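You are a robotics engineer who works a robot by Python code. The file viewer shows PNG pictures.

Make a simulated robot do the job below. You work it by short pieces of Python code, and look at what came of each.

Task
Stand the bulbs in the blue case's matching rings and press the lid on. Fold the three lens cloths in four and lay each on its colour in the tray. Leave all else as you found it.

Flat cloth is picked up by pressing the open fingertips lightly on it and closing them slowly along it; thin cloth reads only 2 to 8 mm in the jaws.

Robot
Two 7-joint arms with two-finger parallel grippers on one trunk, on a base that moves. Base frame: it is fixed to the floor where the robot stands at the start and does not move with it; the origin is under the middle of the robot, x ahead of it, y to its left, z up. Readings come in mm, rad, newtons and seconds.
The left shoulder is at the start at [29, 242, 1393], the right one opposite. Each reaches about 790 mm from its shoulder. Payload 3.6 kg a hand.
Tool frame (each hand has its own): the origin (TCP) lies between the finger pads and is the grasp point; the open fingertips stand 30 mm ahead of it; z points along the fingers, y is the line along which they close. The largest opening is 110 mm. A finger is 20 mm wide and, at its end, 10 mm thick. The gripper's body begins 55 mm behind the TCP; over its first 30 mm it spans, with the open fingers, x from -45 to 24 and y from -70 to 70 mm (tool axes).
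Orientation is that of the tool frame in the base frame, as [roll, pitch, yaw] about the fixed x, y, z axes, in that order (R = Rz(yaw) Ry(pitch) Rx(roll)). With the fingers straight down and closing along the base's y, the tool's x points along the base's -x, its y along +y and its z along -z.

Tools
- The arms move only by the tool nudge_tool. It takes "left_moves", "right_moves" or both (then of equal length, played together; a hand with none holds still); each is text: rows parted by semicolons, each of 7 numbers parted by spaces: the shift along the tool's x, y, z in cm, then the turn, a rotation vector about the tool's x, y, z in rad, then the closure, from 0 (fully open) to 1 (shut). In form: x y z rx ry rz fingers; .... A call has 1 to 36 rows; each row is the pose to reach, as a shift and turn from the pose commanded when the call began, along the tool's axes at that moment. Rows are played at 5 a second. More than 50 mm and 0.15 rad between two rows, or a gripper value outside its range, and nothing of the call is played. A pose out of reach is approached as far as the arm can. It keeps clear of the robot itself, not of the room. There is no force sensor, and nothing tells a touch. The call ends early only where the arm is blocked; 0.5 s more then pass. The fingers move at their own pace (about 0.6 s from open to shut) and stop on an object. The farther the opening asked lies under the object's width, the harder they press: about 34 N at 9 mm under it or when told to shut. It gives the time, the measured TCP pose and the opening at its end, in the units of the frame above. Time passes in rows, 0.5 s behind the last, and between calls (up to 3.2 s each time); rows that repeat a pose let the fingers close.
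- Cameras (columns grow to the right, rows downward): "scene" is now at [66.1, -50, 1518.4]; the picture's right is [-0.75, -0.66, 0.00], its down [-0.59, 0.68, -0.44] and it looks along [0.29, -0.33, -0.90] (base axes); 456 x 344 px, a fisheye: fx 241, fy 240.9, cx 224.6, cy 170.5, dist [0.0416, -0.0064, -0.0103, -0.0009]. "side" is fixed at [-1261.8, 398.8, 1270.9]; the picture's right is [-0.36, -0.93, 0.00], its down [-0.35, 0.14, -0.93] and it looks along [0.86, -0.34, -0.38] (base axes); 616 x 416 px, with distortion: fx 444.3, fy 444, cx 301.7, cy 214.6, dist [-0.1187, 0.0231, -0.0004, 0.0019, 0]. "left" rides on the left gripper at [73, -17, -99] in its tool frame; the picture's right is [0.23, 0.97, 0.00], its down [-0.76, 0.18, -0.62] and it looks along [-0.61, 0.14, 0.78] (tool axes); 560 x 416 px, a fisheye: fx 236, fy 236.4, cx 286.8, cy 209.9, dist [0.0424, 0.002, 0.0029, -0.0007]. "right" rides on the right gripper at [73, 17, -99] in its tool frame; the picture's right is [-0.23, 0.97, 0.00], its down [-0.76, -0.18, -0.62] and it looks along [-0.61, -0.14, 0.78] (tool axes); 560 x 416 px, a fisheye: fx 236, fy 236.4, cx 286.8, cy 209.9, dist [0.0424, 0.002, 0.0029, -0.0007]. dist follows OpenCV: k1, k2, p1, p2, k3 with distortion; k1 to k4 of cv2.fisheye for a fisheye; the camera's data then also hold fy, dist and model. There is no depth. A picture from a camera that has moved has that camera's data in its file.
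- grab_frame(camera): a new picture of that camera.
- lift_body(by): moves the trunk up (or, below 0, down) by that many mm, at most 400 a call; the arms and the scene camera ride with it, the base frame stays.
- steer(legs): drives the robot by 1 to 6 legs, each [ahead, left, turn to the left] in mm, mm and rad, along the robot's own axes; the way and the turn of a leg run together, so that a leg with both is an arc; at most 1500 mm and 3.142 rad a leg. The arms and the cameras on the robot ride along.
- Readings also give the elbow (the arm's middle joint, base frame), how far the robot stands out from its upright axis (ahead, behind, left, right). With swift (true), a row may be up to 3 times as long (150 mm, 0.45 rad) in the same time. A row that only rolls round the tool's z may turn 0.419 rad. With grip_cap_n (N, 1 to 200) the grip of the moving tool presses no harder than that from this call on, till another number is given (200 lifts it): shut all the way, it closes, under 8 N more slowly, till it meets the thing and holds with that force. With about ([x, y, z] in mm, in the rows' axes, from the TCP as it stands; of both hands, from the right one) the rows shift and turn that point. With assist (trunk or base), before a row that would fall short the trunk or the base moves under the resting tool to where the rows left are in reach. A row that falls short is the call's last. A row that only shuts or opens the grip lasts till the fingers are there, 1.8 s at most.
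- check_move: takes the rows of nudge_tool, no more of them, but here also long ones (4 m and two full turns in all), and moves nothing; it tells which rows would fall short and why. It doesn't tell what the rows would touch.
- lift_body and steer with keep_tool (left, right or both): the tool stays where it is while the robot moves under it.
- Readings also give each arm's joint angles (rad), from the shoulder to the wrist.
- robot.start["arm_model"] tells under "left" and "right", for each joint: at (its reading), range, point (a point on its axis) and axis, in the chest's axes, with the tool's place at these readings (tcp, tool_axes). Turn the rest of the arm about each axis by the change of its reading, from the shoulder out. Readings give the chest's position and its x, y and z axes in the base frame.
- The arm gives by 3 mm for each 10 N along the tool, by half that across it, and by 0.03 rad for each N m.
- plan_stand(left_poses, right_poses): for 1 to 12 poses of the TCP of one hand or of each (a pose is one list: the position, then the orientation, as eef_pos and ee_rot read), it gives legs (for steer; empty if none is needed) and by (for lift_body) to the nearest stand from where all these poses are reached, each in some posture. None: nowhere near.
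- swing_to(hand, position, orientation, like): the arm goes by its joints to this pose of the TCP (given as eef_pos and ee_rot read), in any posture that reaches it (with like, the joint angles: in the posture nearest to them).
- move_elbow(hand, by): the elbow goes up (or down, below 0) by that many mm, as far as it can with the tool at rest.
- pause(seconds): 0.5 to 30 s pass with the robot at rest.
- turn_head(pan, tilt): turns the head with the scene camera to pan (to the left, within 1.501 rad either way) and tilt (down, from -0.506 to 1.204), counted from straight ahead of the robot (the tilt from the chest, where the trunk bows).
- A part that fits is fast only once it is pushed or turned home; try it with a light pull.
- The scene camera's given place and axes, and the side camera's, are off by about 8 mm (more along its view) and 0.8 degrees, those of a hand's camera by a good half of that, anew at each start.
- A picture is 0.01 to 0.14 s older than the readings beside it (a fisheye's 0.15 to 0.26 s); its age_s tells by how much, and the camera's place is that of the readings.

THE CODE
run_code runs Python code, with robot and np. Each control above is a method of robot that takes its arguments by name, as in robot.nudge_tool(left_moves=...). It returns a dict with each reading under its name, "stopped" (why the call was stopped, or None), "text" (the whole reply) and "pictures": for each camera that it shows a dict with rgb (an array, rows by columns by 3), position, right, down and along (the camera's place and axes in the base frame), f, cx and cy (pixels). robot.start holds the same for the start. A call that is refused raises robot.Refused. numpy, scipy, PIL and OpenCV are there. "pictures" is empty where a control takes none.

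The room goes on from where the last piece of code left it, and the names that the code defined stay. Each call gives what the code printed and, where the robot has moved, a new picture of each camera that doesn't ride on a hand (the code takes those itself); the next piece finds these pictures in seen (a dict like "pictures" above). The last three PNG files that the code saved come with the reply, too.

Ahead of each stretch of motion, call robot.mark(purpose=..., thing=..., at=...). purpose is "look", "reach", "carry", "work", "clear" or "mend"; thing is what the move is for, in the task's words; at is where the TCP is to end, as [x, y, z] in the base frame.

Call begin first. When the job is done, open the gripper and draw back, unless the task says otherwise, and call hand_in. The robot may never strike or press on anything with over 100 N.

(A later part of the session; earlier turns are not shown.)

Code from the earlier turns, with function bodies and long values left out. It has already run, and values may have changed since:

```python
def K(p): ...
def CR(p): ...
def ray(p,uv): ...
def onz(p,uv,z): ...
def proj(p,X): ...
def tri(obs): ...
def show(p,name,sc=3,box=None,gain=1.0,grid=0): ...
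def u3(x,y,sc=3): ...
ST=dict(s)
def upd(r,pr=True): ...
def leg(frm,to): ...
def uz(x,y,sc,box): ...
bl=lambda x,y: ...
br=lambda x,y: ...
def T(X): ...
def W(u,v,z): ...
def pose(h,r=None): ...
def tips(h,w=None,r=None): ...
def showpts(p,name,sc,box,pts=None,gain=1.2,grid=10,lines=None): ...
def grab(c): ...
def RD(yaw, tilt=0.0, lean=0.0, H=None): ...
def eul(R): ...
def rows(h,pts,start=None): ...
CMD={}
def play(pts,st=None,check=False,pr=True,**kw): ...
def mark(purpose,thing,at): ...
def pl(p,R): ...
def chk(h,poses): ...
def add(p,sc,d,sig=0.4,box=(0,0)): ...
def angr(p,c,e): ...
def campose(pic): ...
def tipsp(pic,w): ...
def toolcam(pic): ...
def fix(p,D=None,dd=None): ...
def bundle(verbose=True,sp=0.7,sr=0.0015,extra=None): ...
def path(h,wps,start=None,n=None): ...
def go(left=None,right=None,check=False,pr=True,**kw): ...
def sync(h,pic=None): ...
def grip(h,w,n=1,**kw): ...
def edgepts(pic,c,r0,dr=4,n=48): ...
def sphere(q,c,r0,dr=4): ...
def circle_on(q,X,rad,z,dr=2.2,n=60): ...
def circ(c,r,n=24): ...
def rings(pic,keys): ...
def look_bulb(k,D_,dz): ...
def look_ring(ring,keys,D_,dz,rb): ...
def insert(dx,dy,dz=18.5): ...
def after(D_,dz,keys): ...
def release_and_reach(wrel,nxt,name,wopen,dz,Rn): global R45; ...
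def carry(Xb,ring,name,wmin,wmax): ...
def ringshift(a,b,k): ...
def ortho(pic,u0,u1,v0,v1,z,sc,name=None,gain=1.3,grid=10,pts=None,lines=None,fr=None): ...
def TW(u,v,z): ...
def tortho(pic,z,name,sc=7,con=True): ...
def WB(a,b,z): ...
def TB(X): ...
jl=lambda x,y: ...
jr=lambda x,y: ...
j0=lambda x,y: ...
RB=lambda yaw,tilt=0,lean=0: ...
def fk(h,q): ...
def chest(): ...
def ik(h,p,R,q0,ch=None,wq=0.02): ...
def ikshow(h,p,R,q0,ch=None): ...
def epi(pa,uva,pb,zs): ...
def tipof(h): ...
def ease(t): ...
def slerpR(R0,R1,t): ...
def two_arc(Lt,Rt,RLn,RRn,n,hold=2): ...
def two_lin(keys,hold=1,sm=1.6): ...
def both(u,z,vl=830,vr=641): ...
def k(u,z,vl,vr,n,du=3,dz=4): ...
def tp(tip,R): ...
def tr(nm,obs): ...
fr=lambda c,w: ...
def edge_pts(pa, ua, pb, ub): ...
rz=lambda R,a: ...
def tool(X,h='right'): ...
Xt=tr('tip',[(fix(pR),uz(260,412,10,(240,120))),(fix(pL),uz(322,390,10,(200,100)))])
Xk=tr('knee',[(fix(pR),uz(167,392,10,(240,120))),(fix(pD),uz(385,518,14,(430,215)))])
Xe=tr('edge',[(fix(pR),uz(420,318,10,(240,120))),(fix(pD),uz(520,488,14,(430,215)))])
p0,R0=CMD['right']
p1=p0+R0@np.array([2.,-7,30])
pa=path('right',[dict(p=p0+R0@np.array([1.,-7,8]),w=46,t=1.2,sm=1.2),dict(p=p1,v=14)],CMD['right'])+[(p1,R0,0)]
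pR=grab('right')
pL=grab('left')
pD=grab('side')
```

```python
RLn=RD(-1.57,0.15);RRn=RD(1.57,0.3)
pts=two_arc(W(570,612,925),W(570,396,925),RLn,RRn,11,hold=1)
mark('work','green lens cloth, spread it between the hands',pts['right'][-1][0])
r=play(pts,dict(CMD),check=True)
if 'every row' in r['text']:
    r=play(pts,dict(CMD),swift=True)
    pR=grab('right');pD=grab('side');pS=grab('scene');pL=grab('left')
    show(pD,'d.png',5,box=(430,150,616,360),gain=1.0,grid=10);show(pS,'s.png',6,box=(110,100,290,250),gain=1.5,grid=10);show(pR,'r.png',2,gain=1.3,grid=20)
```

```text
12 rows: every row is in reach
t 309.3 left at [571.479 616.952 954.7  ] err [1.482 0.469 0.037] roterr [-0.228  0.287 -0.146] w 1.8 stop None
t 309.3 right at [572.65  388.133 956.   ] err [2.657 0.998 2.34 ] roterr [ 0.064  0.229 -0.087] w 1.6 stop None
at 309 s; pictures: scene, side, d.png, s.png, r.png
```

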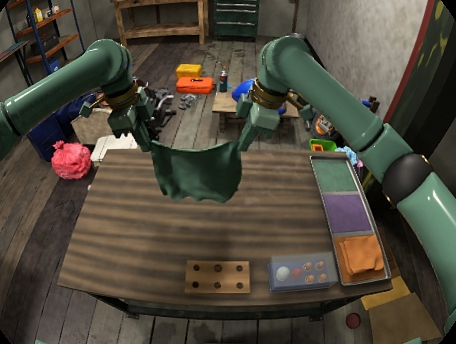

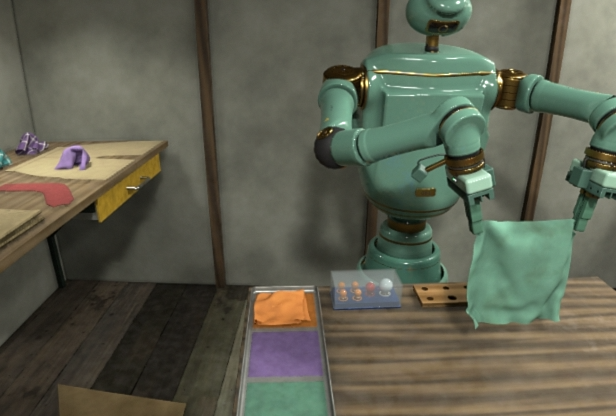

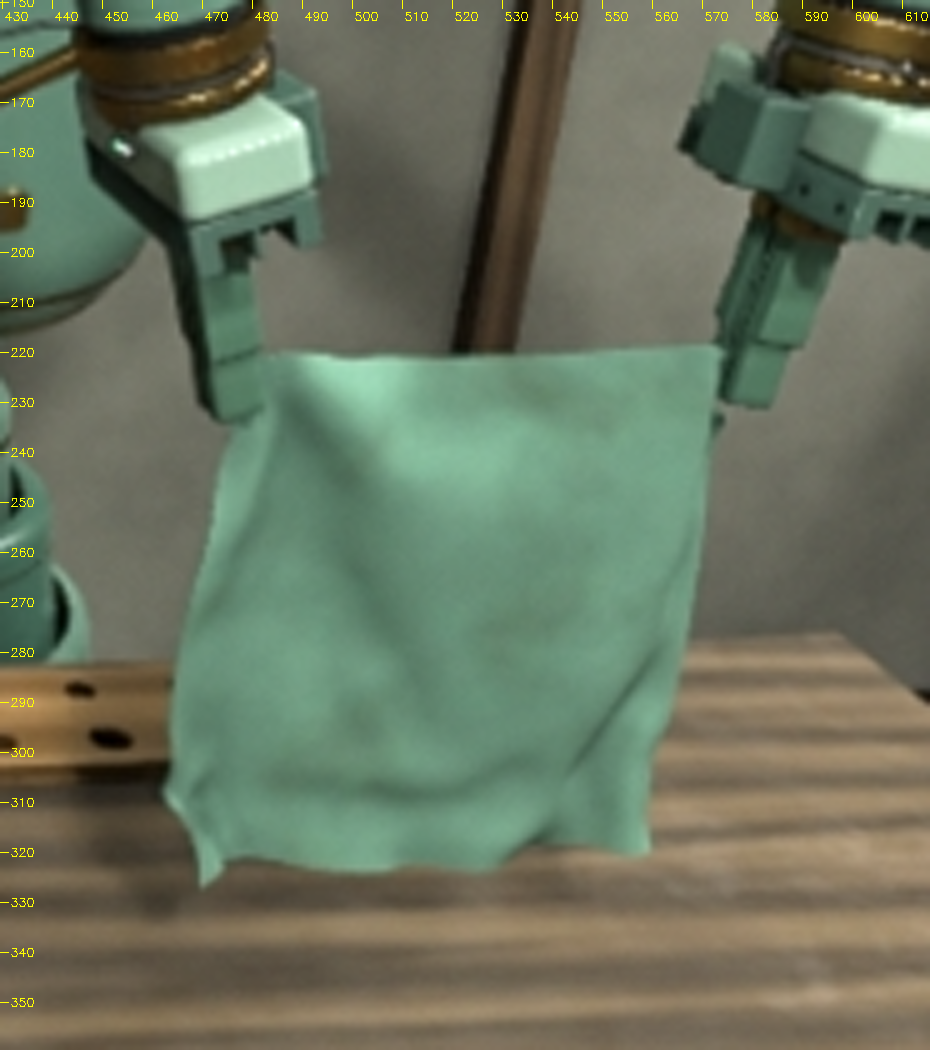

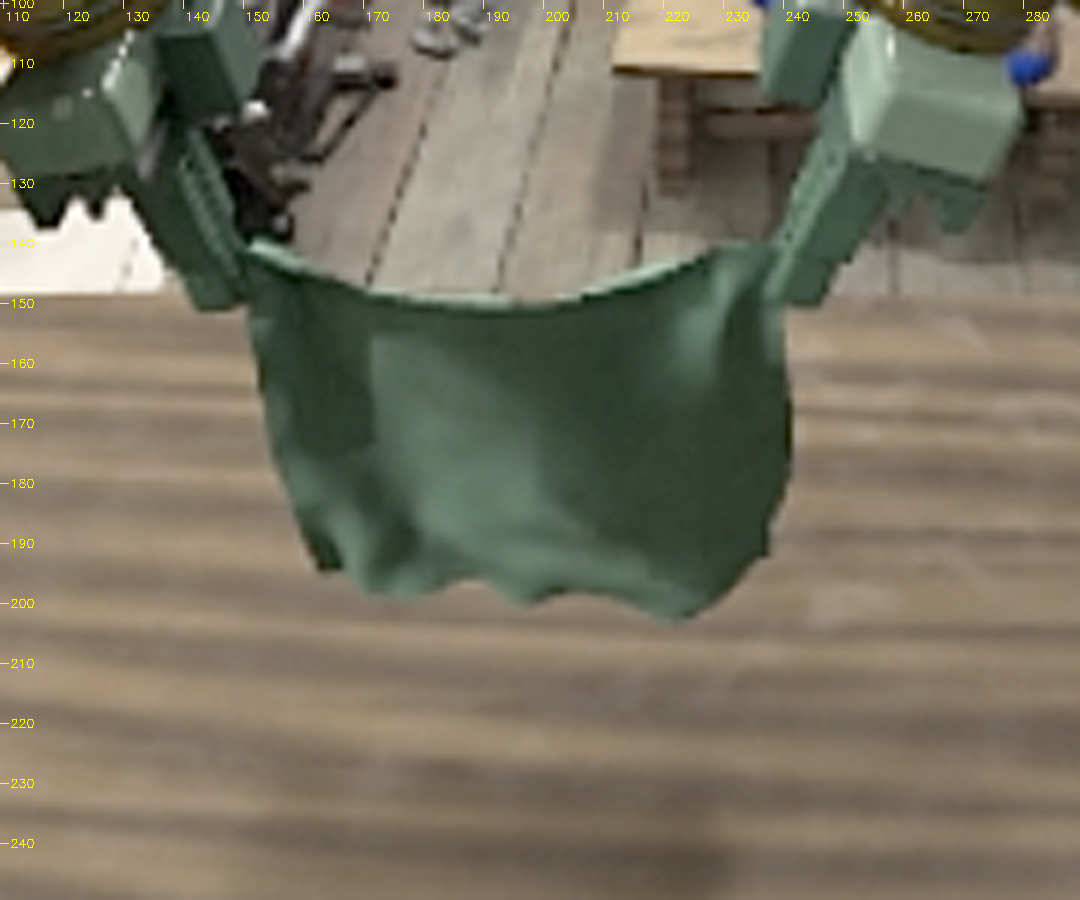

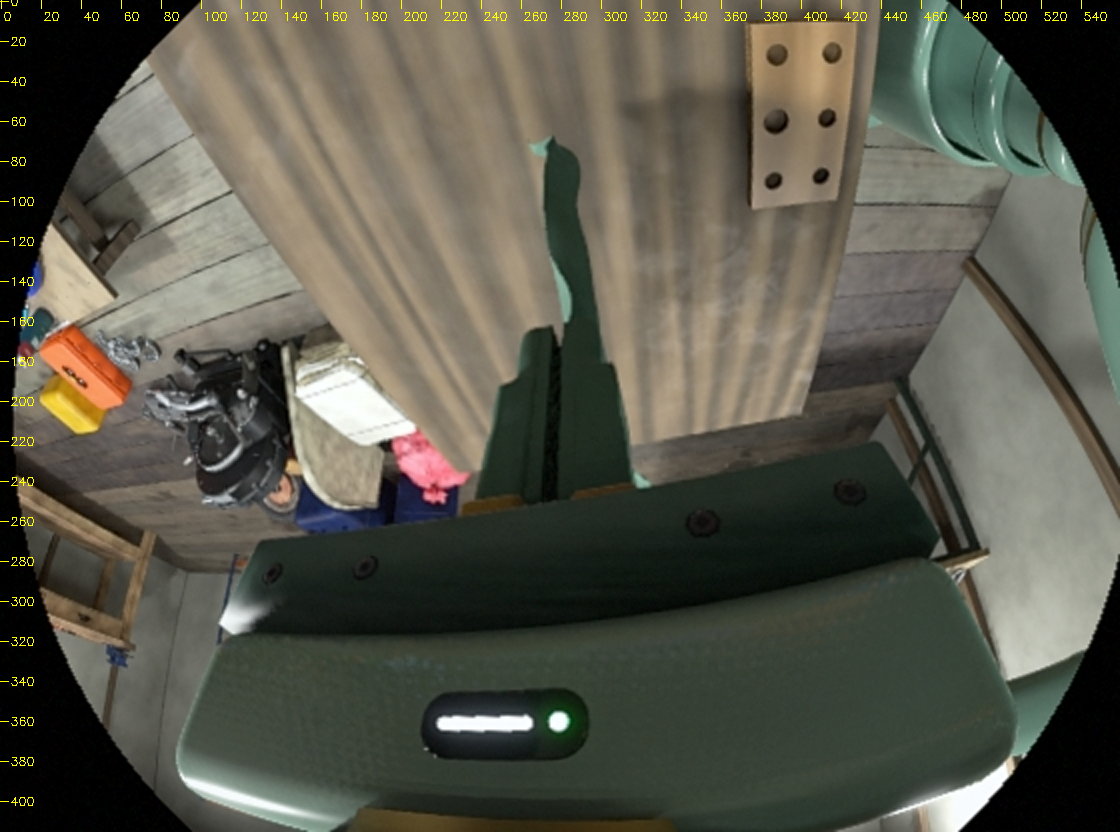

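```python
def both(u,z,vl=614,vr=394,RL=None,RR=None,n=2): return (W(u,vl,z),RLn if RL is None else RL,W(u,vr,z),RRn if RR is None else RR,n)
keys=[both(604,876,n=2),both(586,848,n=1.6),both(492,768,n=4.2),both(412,708,n=3.6)]
pts=two_lin(keys,hold=0)
mark('work','green lens cloth, lay it flat',pts['right'][-1][0])
r=play(pts,dict(CMD),check=True)
if 'every row' in r['text']:
    r=play(pts,dict(CMD))
    pR=grab('right');pD=grab('side');pS=grab('scene');pL=grab('left')
    _=ortho(pS,400,640,350,660,646,4,'o.png',gain=1.0,grid=20);show(pR,'r.png',2,gain=1.1,grid=20);show(pL,'l.png',2,gain=1.1,grid=20)
```

```text
13 rows: every row is in reach
t 312.5 left at [411.523 618.201 739.9  ] err [-0.474 -0.282  2.237] roterr [ 0.178 -0.172  0.193] w 1.8 stop None
t 312.5 right at [411.221 386.56  735.3  ] err [-0.772  1.426 -1.36 ] roterr [-0.165  0.114  0.132] w 1.6 stop None
at 313 s; pictures: scene, side, o.png, r.png, l.png
```

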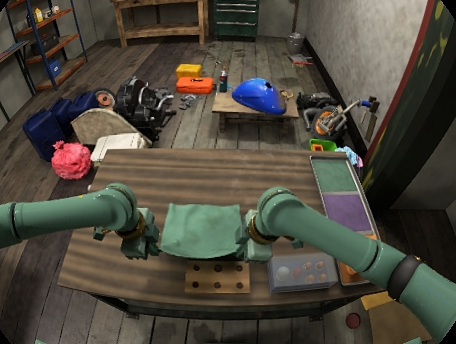

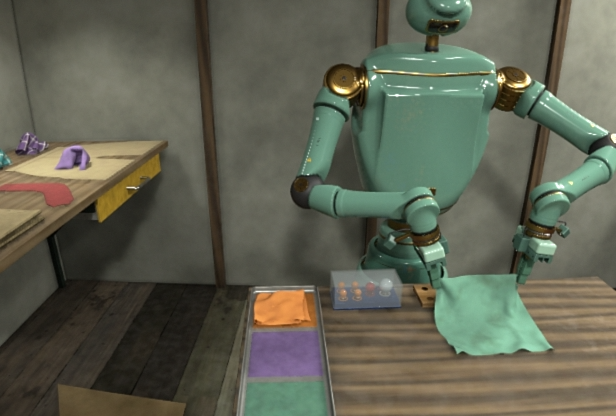

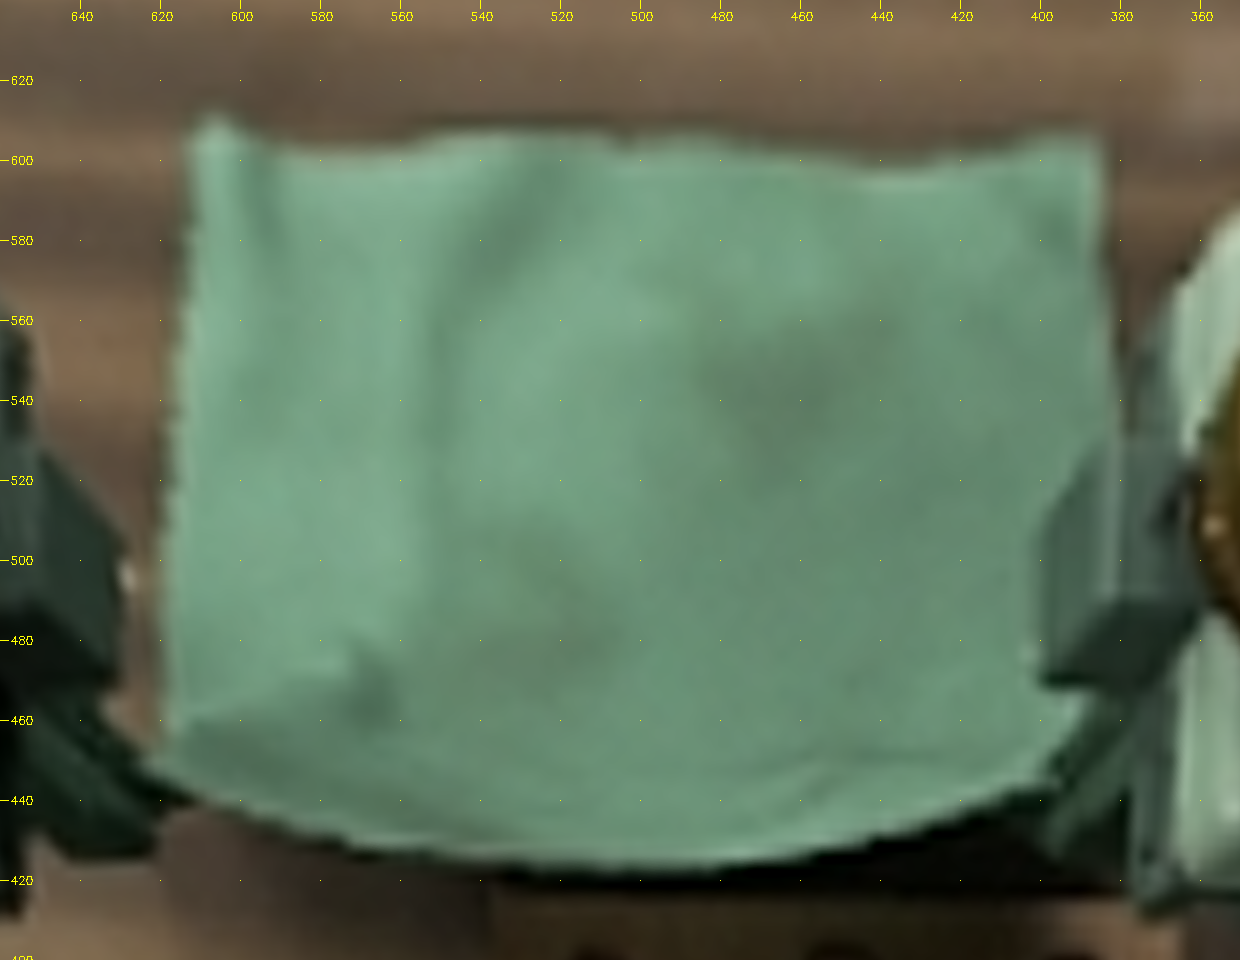

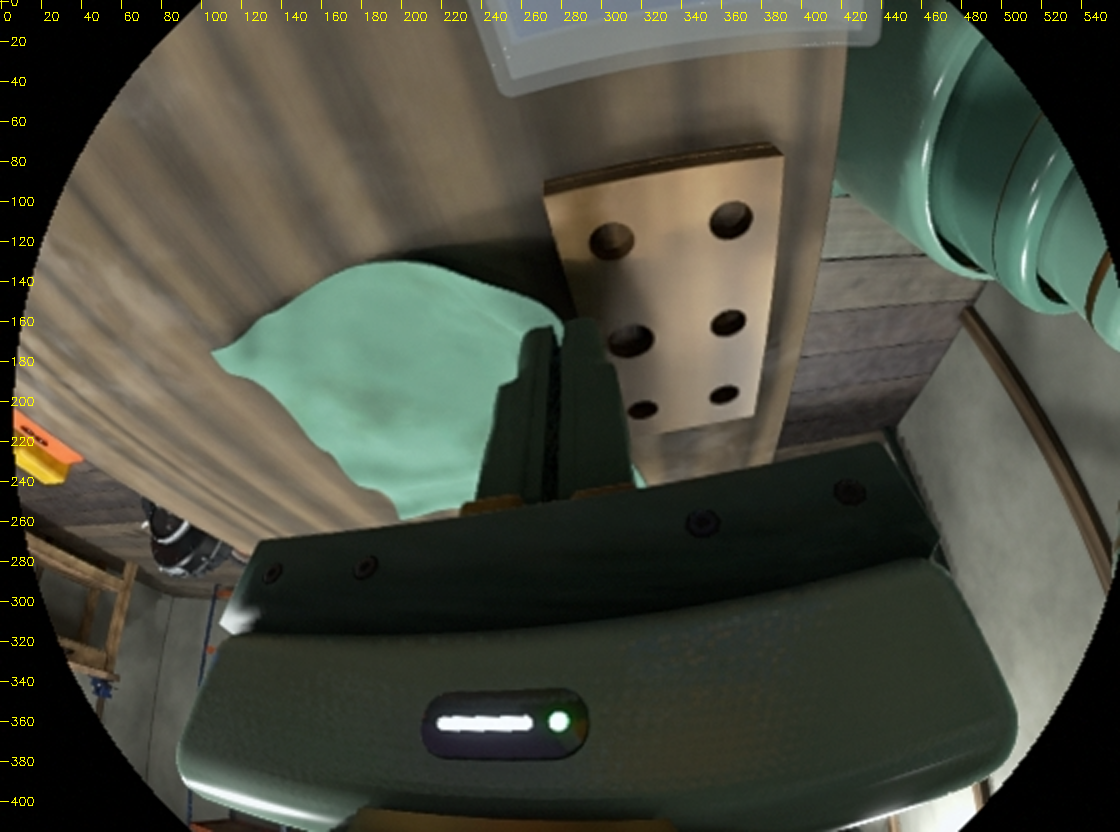

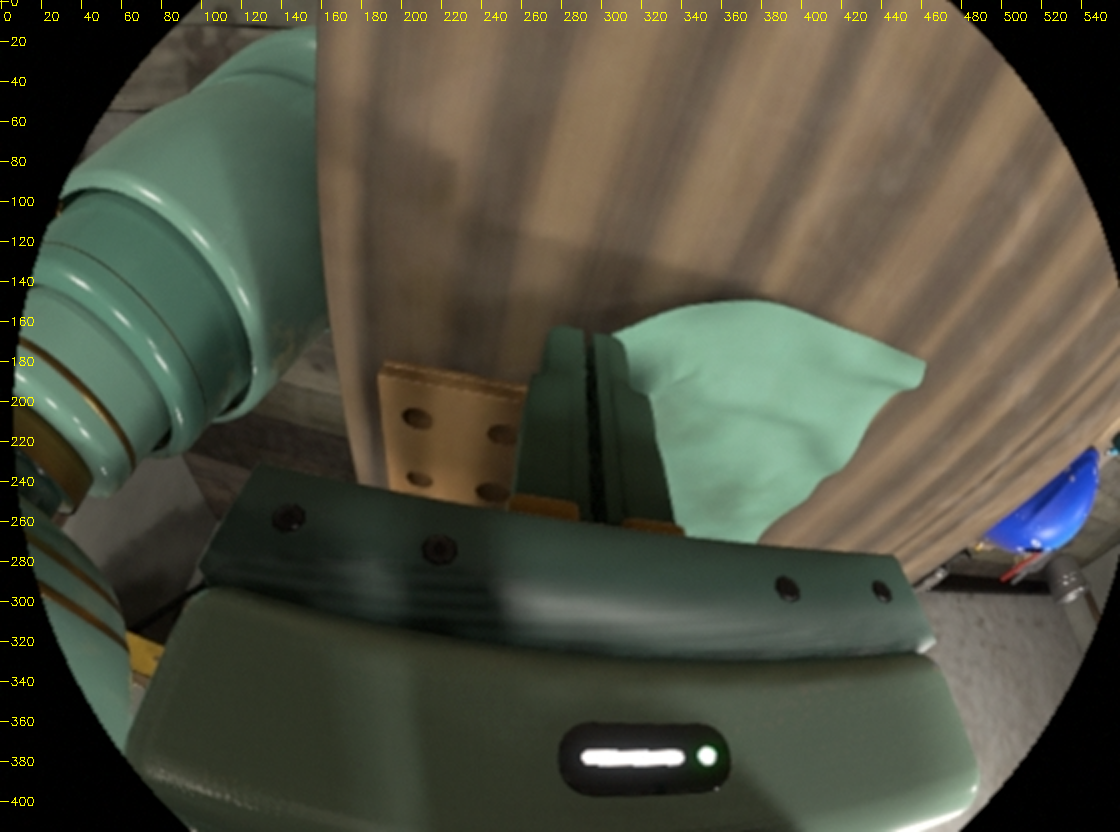

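```python
keys=[both(440,728,615,391,n=1.5),both(486,741,615,391,n=1.8),both(538,714,615,391,n=2.2),both(567,682,615,391,n=1.8),both(579,657,615,391,n=1.6)]
pts=two_lin(keys,hold=0)
mark('work','green lens cloth, first fold',pts['right'][-1][0])
r=play(pts,dict(CMD),check=True)
if 'every row' in r['text']:
    r=play(pts,dict(CMD))
    pR=grab('right');pD=grab('side');pS=grab('scene');pL=grab('left')
    _=ortho(pS,440,640,350,660,646,4,'o.png',gain=1.0,grid=20);_=ortho(pR,460,640,340,480,646,5,'r.png',gain=1.0,grid=20);_=ortho(pL,460,640,530,670,646,5,'l.png',gain=1.0,grid=20)
```

```text
11 rows: every row is in reach
t 315.3 left at [578.55  619.453 686.5  ] err [-0.446 -0.03  -0.163] roterr [ 0.004 -0.172  0.25 ] w 1.8 stop None
t 315.3 right at [577.986 383.288 686.6  ] err [-1.007  1.154  0.94 ] roterr [-0.297  0.057  0.077] w 1.6 stop None
at 315 s; pictures: scene, side, o.png, r.png, l.png
```

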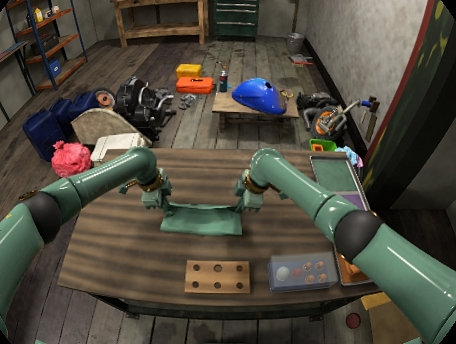

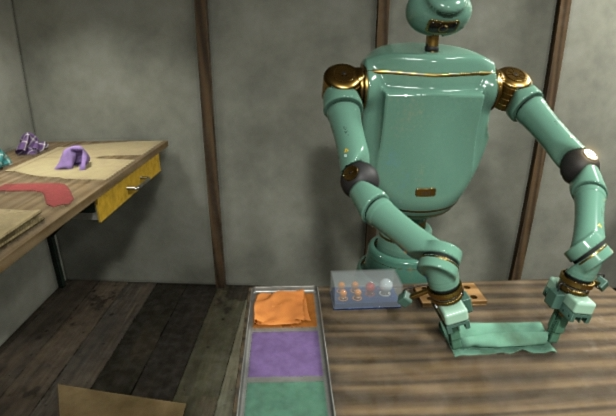

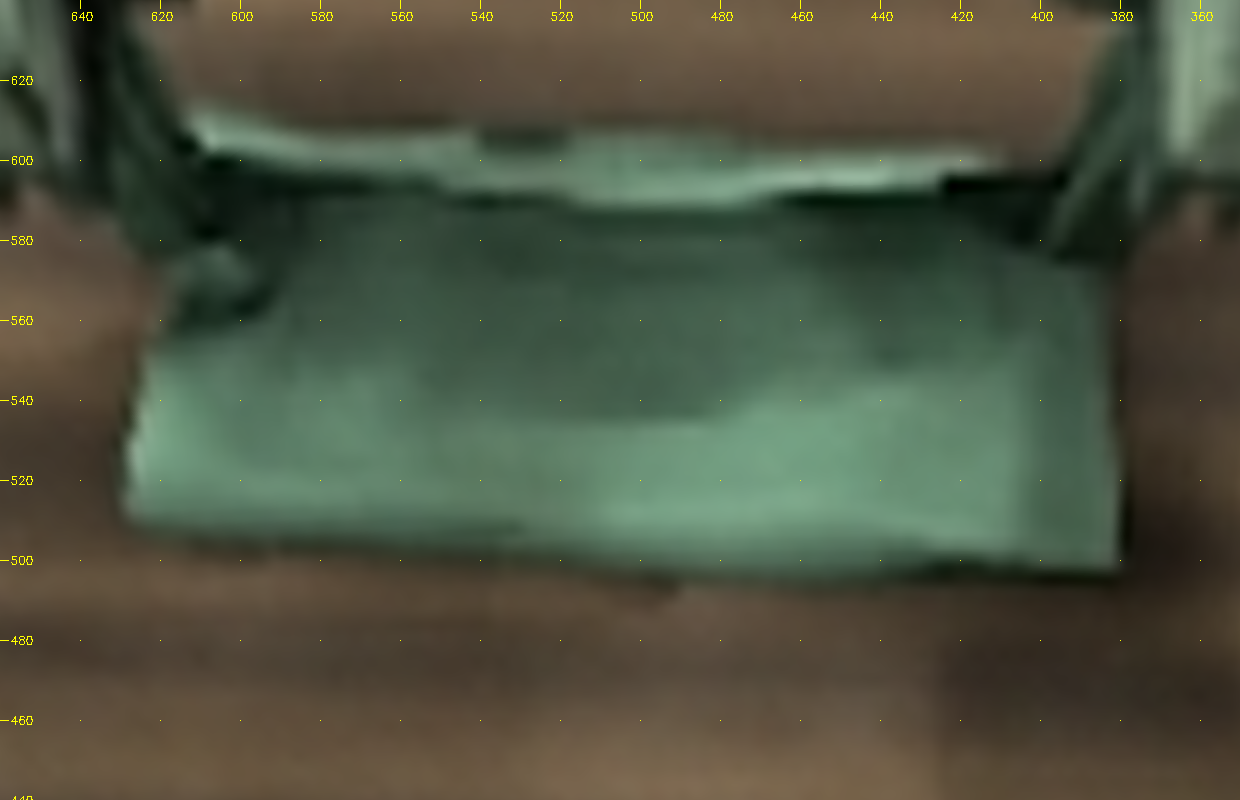

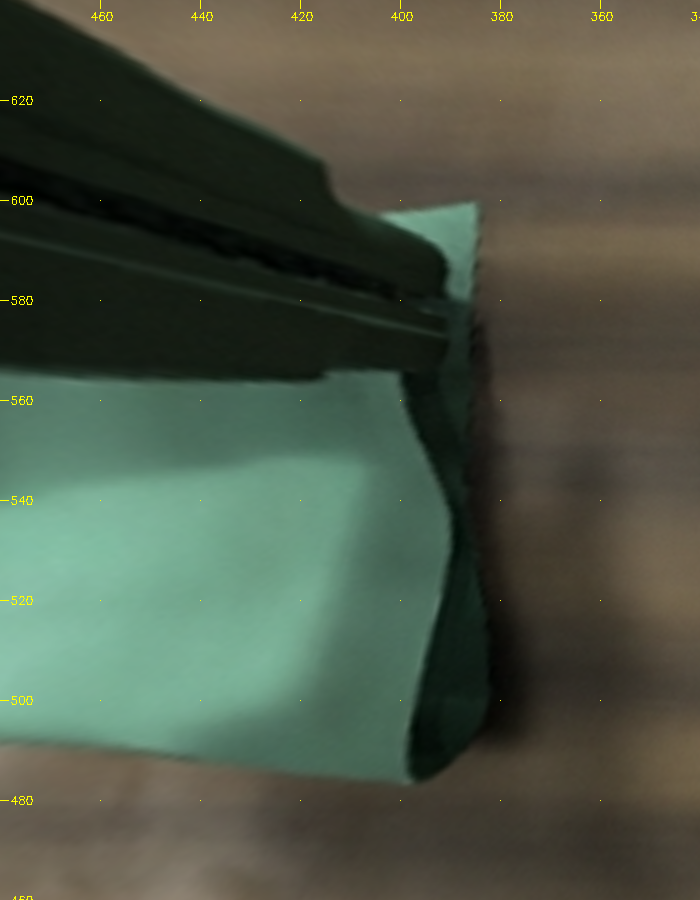

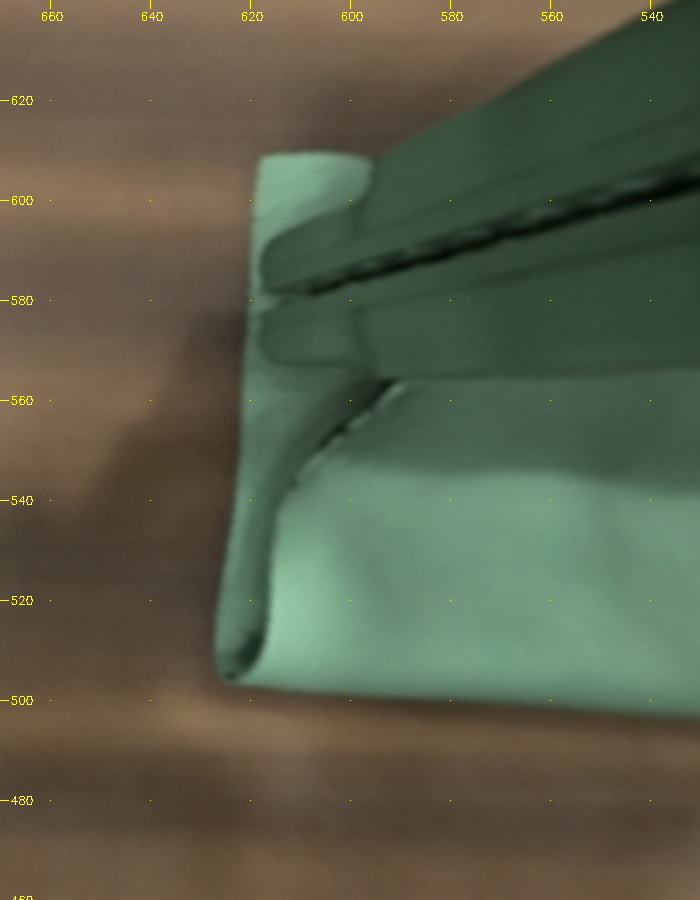

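```python
for tl in (0.0,0.2,0.35):
    Rz_=RD(0,tl,-0.5)
    ps=[pl(tp(W(728,230,790),Rz_),Rz_),pl(tp(W(728,80,700),Rz_),Rz_),pl(tp(W(728,-20,662),Rz_),Rz_)]
    r_=robot.plan_stand(right_poses=ps); print(tl,r_['text'])
Rz_=RD(0,0.2,-0.5)
chk('right',[(tp(W(728,-20,662),Rz_),Rz_)])
```

```text
0.0 legs: [[0.0, -300.0, 0.0], [0.0, 0.0, 0.524]]
by: -200.0
0.2 legs: [[0.0, -225.0, 0.0], [0.0, 0.0, 0.262]]
by: -200.0
0.35 legs: [[0.0, -225.0, 0.0], [0.0, 0.0, 0.262]]
by: -200.0
right hand would fall short: row 1 (row 1: the arm is stretched; short by 318.0 mm and 1.082 rad; the last pose is in reach with the trunk moved by -250.0 mm; with assist the robot looks for a place from which the rows are in reach)
at 315 s; pictures: scene, side
```

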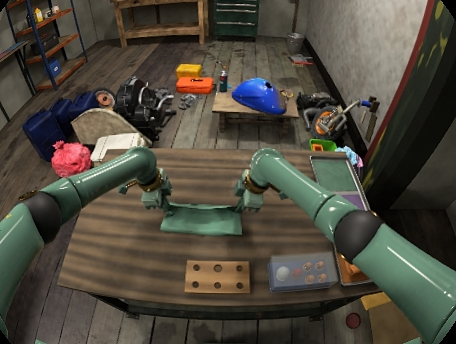

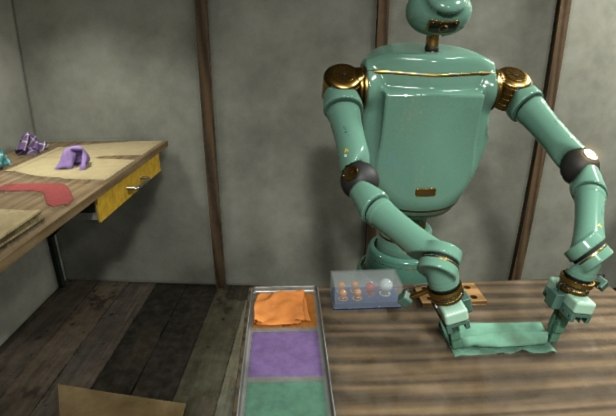

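```python
pl0,Rl0=CMD['left'];pr0,Rr0=CMD['right']
Rm=RD(0,0.12)
pm=tp(W(545,502,705),Rm)
mark('clear','green lens cloth',pm)
D=lambda u,v,z:W(u,v,z)-W(0,0,0)
Lw=[dict(p=pl0+D(0,1,0),w=26,t=2.0,sm=1.2),dict(p=pl0+D(4,6,40),w=34,t=1.6),dict(p=W(470,720,830),R=RD(-0.3,0.1),w=40,t=8,om=0.2)]
Rw=[dict(p=pr0+D(5,0,0),w=26,t=2.0,sm=1.2),dict(p=pr0+D(12,0,42),w=36,t=1.6),dict(p=pm,R=Rm,w=46,t=8,om=0.2)]
N=max(len(path('left',Lw,CMD['left'])),len(path('right',Rw,CMD['right'])))
pts={'left':path('left',Lw,CMD['left'],N),'right':path('right',Rw,CMD['right'],N)}
r=play(pts,dict(CMD),check=True)
if 'every row' in r['text']:
    r=play(pts,dict(CMD),swift=True)
    pL=grab('left');pR=grab('right');pS=grab('scene');pD=grab('side')
    _=ortho(pS,440,640,350,660,646,4,'o.png',gain=1.0,grid=20);_=ortho(pR,440,640,350,660,648,4,'o2.png',gain=1.0,grid=20);show(pD,'d.png',7,box=(425,290,585,380),gain=1.0,grid=10)
```

```text
13 rows: every row is in reach
t 319.0 left at [469.187 719.453 829.8  ] err [-0.813 -0.547 -0.2  ] roterr [ 0.237 -0.229  0.309] w 39.5 stop None
t 319.0 right at [542.247 501.892 735.6  ] err [ 0.838 -0.108  0.816] roterr [ 0.054 -0.115  0.251] w 45.6 stop None
at 319 s; pictures: scene, side, o.png, o2.png, d.png
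```

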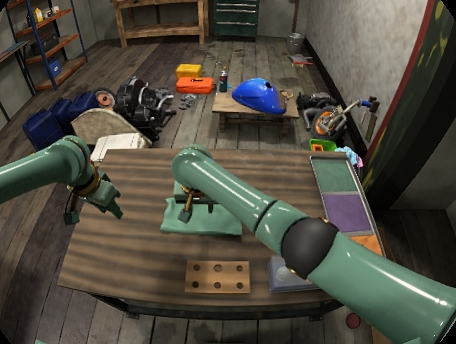

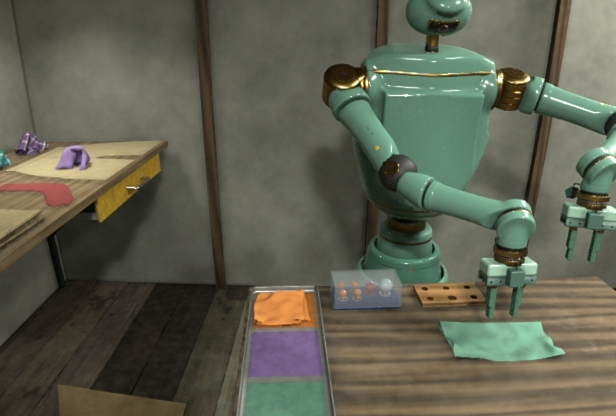

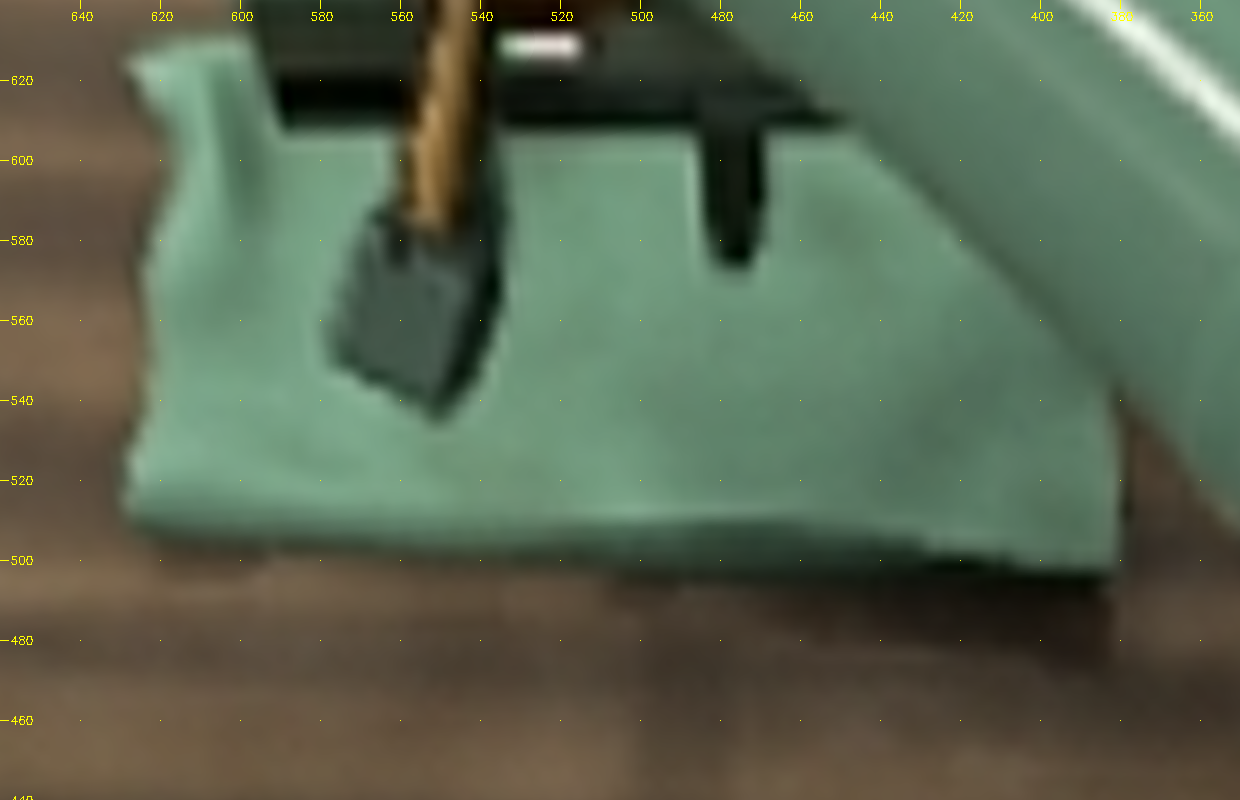

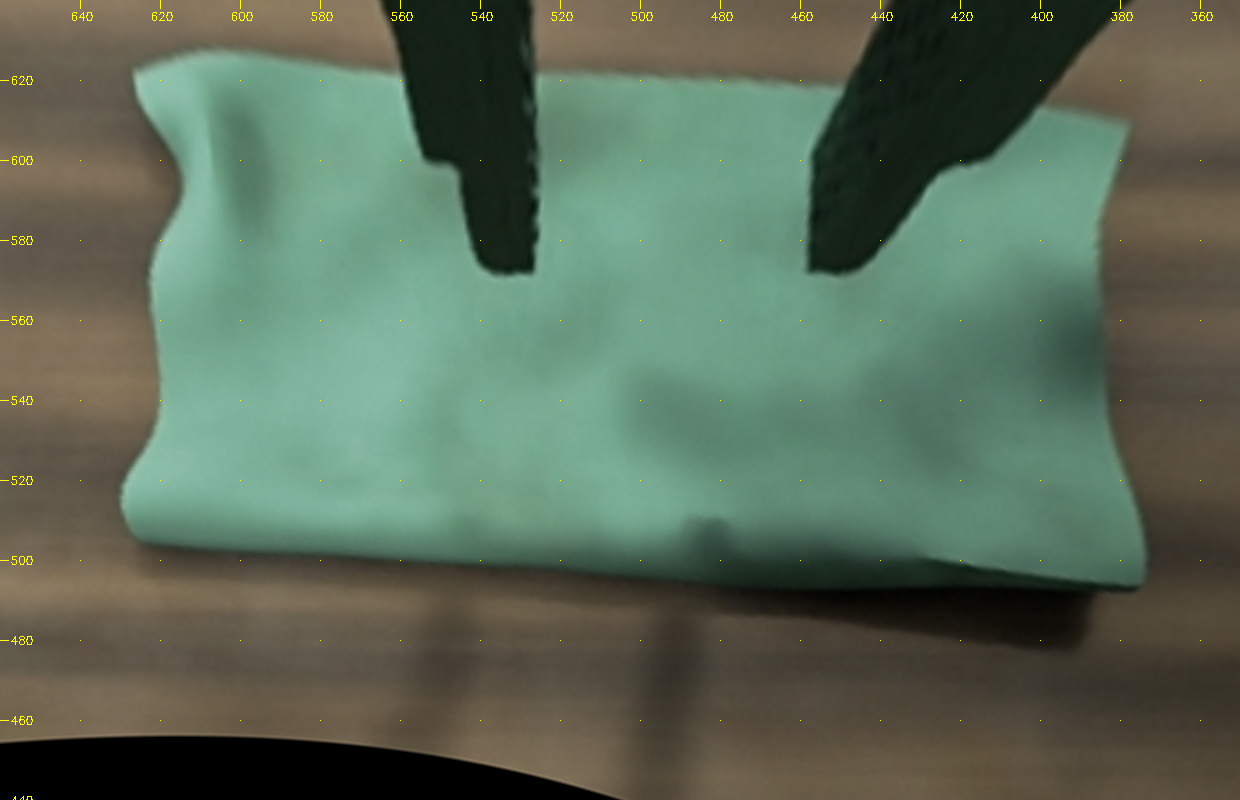

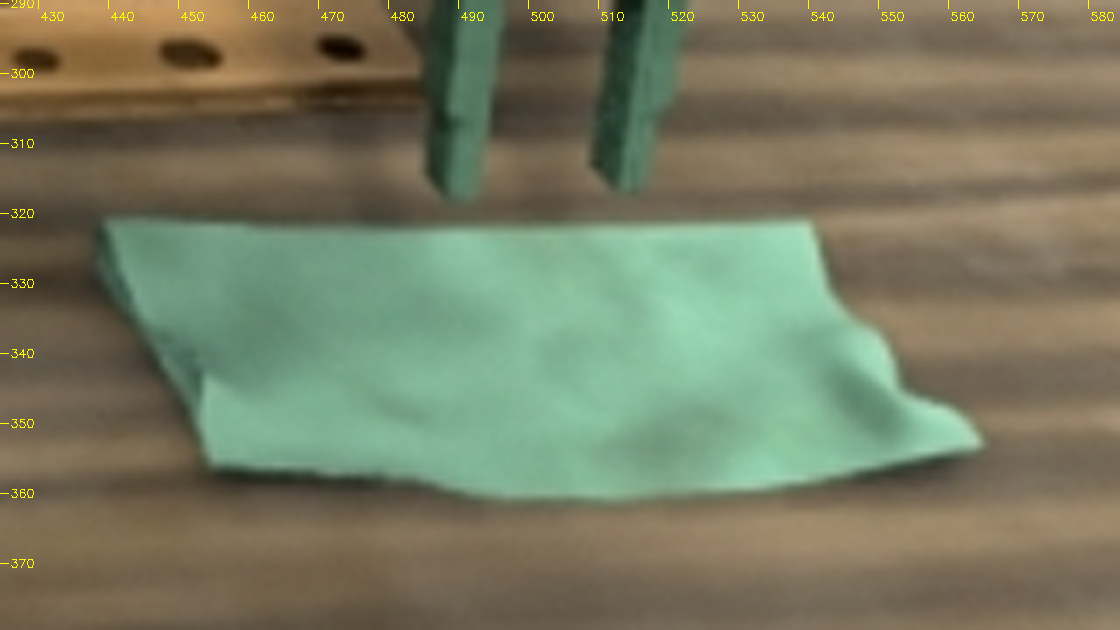

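```python
c0,A0=chest(); print(T(c0)); qR=np.array(ST['right_joint angles'])
for dv,dz,du in [(-170,-100,0),(-230,-100,10),(-230,-150,10),(-170,-150,10),(-170,-200,10)]:
    ch=(c0+D(du,dv,dz),A0); print(dv,dz,du)
    for tl in (0.12,0.25):
        R=RD(0,tl,-0.5)
        for tip in [(728,220,775),(728,-18,664)]:
            q,e,er=ik('right',tp(W(*tip),R),R,qR,ch); print('   ',tl,tip,np.round(q,2),round(e,1))
```

```text
[  63.177  432.215 1152.1  ]
-170 -100 0
    0.12 (728, 220, 775) [ 1.53 -0.12 -0.35  0.19  1.23 -1.5   0.53] 17.6
    0.12 (728, -18, 664) [ 1.34  0.2   0.08  0.19  0.94 -1.47  0.07] 36.1
    0.25 (728, 220, 775) [ 1.52 -0.13 -0.28  0.19  1.13 -1.43  0.43] 4.6
    0.25 (728, -18, 664) [ 1.33  0.22  0.06  0.19  0.99 -1.39 -0.04] 24.6
-230 -100 10
    0.12 (728, 220, 775) [ 1.53 -0.2  -0.48  0.19  1.29 -1.43  0.6 ] 19.0
    0.12 (728, -18, 664) [ 1.34  0.13  0.01  0.19  0.98 -1.46  0.15] 25.1
    0.25 (728, 220, 775) [ 1.52 -0.21 -0.45  0.19  1.21 -1.35  0.51] 6.2
    0.25 (728, -18, 664) [ 1.33  0.13  0.03  0.19  0.98 -1.38  0.03] 13.1
-230 -150 10
    0.12 (728, 220, 775) [ 1.61 -0.21 -0.46  0.19  1.32 -1.54  0.67] 16.0
    0.12 (728, -18, 664) [ 1.42  0.13 -0.01  0.19  1.04 -1.59  0.24] 17.1
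    0.25 (728, 220, 775) [ 1.6  -0.21 -0.44  0.19  1.25 -1.46  0.59] 3.1
    0.25 (728, -18, 664) [ 1.41  0.15 -0.07  0.19  1.11 -1.51  0.13] 4.8
-170 -150 10
    0.12 (728, 220, 775) [ 1.6  -0.14 -0.17  0.19  1.12 -1.66  0.61] 9.3
    0.12 (728, -18, 664) [ 1.42  0.22  0.05  0.19  1.02 -1.62  0.17] 22.8
    0.25 (728, 220, 775) [ 1.47 -0.05 -0.47  0.5   1.37 -1.66  0.7 ] 0.0
    0.25 (728, -18, 664) [ 1.41  0.23  0.06  0.19  1.03 -1.55  0.05] 10.9
-170 -200 10
    0.12 (728, 220, 775) [ 1.69 -0.13 -0.26  0.19  1.26 -1.75  0.7 ] 8.8
    0.12 (728, -18, 664) [ 1.5   0.23  0.04  0.19  1.07 -1.75  0.26] 17.5
    0.25 (728, 220, 775) [ 1.55 -0.05 -0.45  0.52  1.41 -1.77  0.79] 0.0
    0.25 (728, -18, 664) [ 1.49  0.24 -0.04  0.19  1.15 -1.67  0.15] 5.3
at 319 s; pictures: none, as the robot has not moved
```

```python
mark('reach','green lens cloth, middle of the strip',tp(W(555,503,644),Rm))
r=upd(robot.lift_body(by=-110,keep_tool='both'))
c0,A0=chest(); print(T(c0),'pitch',np.arcsin(-A0[2,0]),ST['stands out'],ST['trunk travel left (down, up)'],ST['right_joint angles'],T(np.array(ST['right_elbow'])))
pR=grab('right');pL=grab('left');sync('right',pR);sync('left',pL);print(T(tipof('right')))
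qR=np.array(ST['right_joint angles'])
for dv in (0,-100,-170,-230):
    ch=(c0+D(0,dv,0),A0); print(dv)
    R=RD(0,0.12,-0.5)
    for tip in [(728,220,775),(728,-18,664)]:
        q,e,er=ik('right',tp(W(*tip),R),R,qR,ch); print('   ',tip,np.round(q,2),round(e,1))
```

```text
t 321.3 stop None L [-675.6, -530.9, 830.2] [-3.138, 0.104, -0.632] 39.5 R [-676.8, -300.5, 736.7] [3.142, 0.122, -0.331] 45.6 base [-135.2, -407.5, 2.816]
[ 109.508  431.649 1042.8  ] pitch 0.31035847015668694 [583.0, 324.0, 587.0, 307.0] [-155.0, 608.0] [1.059, -0.258, -0.784, 1.299, 1.239, -2.459, 1.834] [343.243 292.69  835.6  ]
[547.726 501.885 706.148]
0
    (728, 220, 775) [ 1.44  0.22 -0.25  0.68  1.52 -2.04  0.71] 0.0
    (728, -18, 664) [ 1.46  0.47  0.1   0.19  1.06 -1.61 -0.08] 42.2
-100
    (728, 220, 775) [ 1.43  0.07 -0.32  0.73  1.44 -1.95  0.84] 0.0
    (728, -18, 664) [ 1.47  0.33  0.08  0.19  1.06 -1.64  0.04] 20.6
-170
    (728, 220, 775) [ 1.48 -0.04 -0.41  0.64  1.38 -1.82  0.85] 0.0
    (728, -18, 664) [ 1.48  0.22  0.12  0.19  0.99 -1.63  0.12] 9.9
-230
    (728, 220, 775) [ 1.6  -0.18 -0.5   0.36  1.36 -1.62  0.76] 0.0
    (728, -18, 664) [ 1.48  0.15 -0.11  0.19  1.15 -1.59  0.2 ] 3.9
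at 321 s; pictures: scene, side
```

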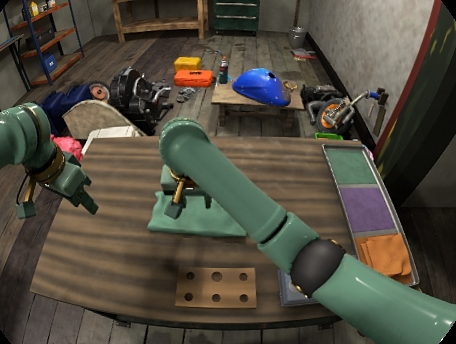

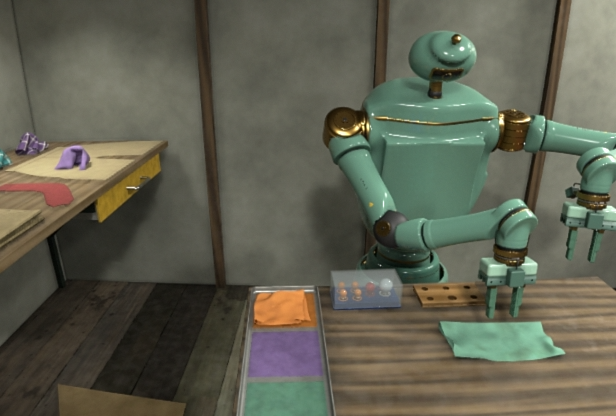

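```python
Rm=RD(-0.05,0.1); p=tp(W(555,503,644.2),Rm)
q=ikshow('right',p,Rm,qR)
pD=grab('side'); show(pD,'d.png',5,box=(310,150,550,350),gain=1.1,grid=10)
show(grab('left'),'l.png',2,gain=1.1)
```

```text
right [552.009 503.15  674.05 ] [ 1.06 -0.24 -0.87  1.11  1.08 -2.12  1.67] 0.0 0.0 elbow [346. 285. 833.]
at 321 s; pictures: d.png, l.png
```

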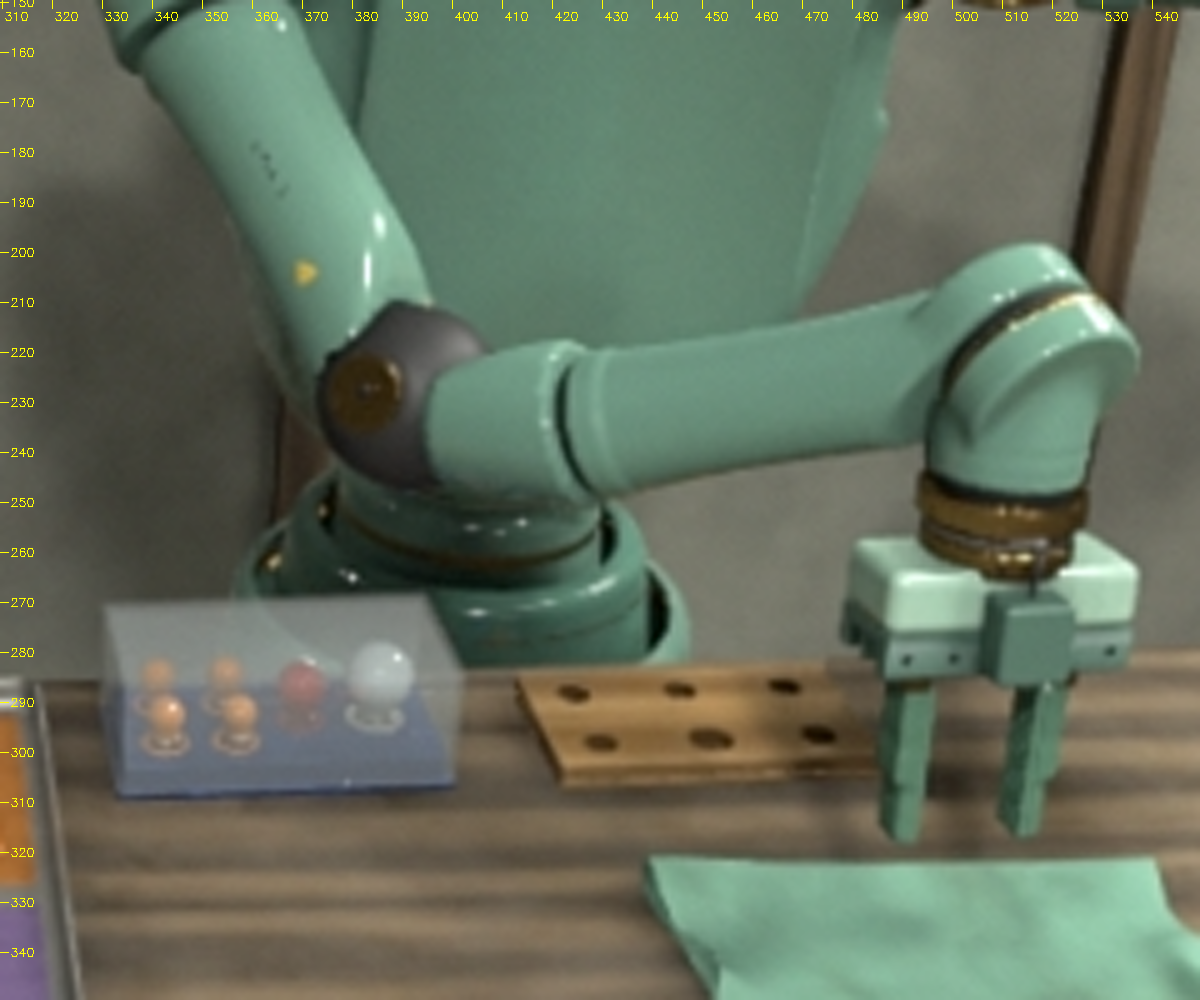

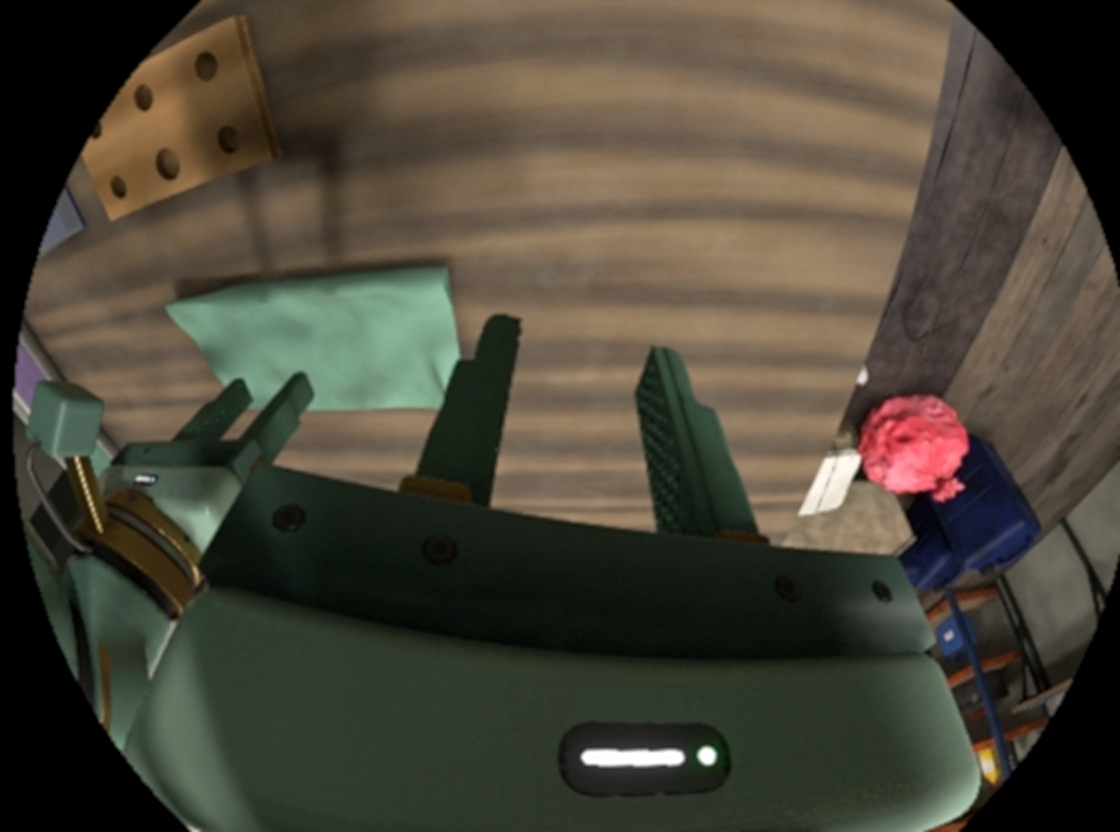

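```python
pa=path('right',[dict(p=p+np.array([0,0,14.]),R=Rm,w=46,v=30),dict(p=p,v=9)],CMD['right'])
pa+= [(p,Rm,w) for w in (46,37,28,19,10,0)]
r=play({'right':pa},{'right':CMD['right']},grip_cap_n=30); print(T(np.array(ST['right_elbow'])))
pR=grab('right');pL=grab('left');pD=grab('side')
show(pR,'r.png',2,gain=1.1,grid=20);show(pD,'d.png',7,box=(425,290,585,380),gain=1.0,grid=10)
```

```text
t 324.6 right at [551.025 504.654 677.9  ] err [-0.984  1.504  3.85 ] roterr [-0.226  0.115 -0.205] w 2.9 stop None
[348.549 281.078 833.7  ]
at 325 s; pictures: scene, side, r.png, d.png
```

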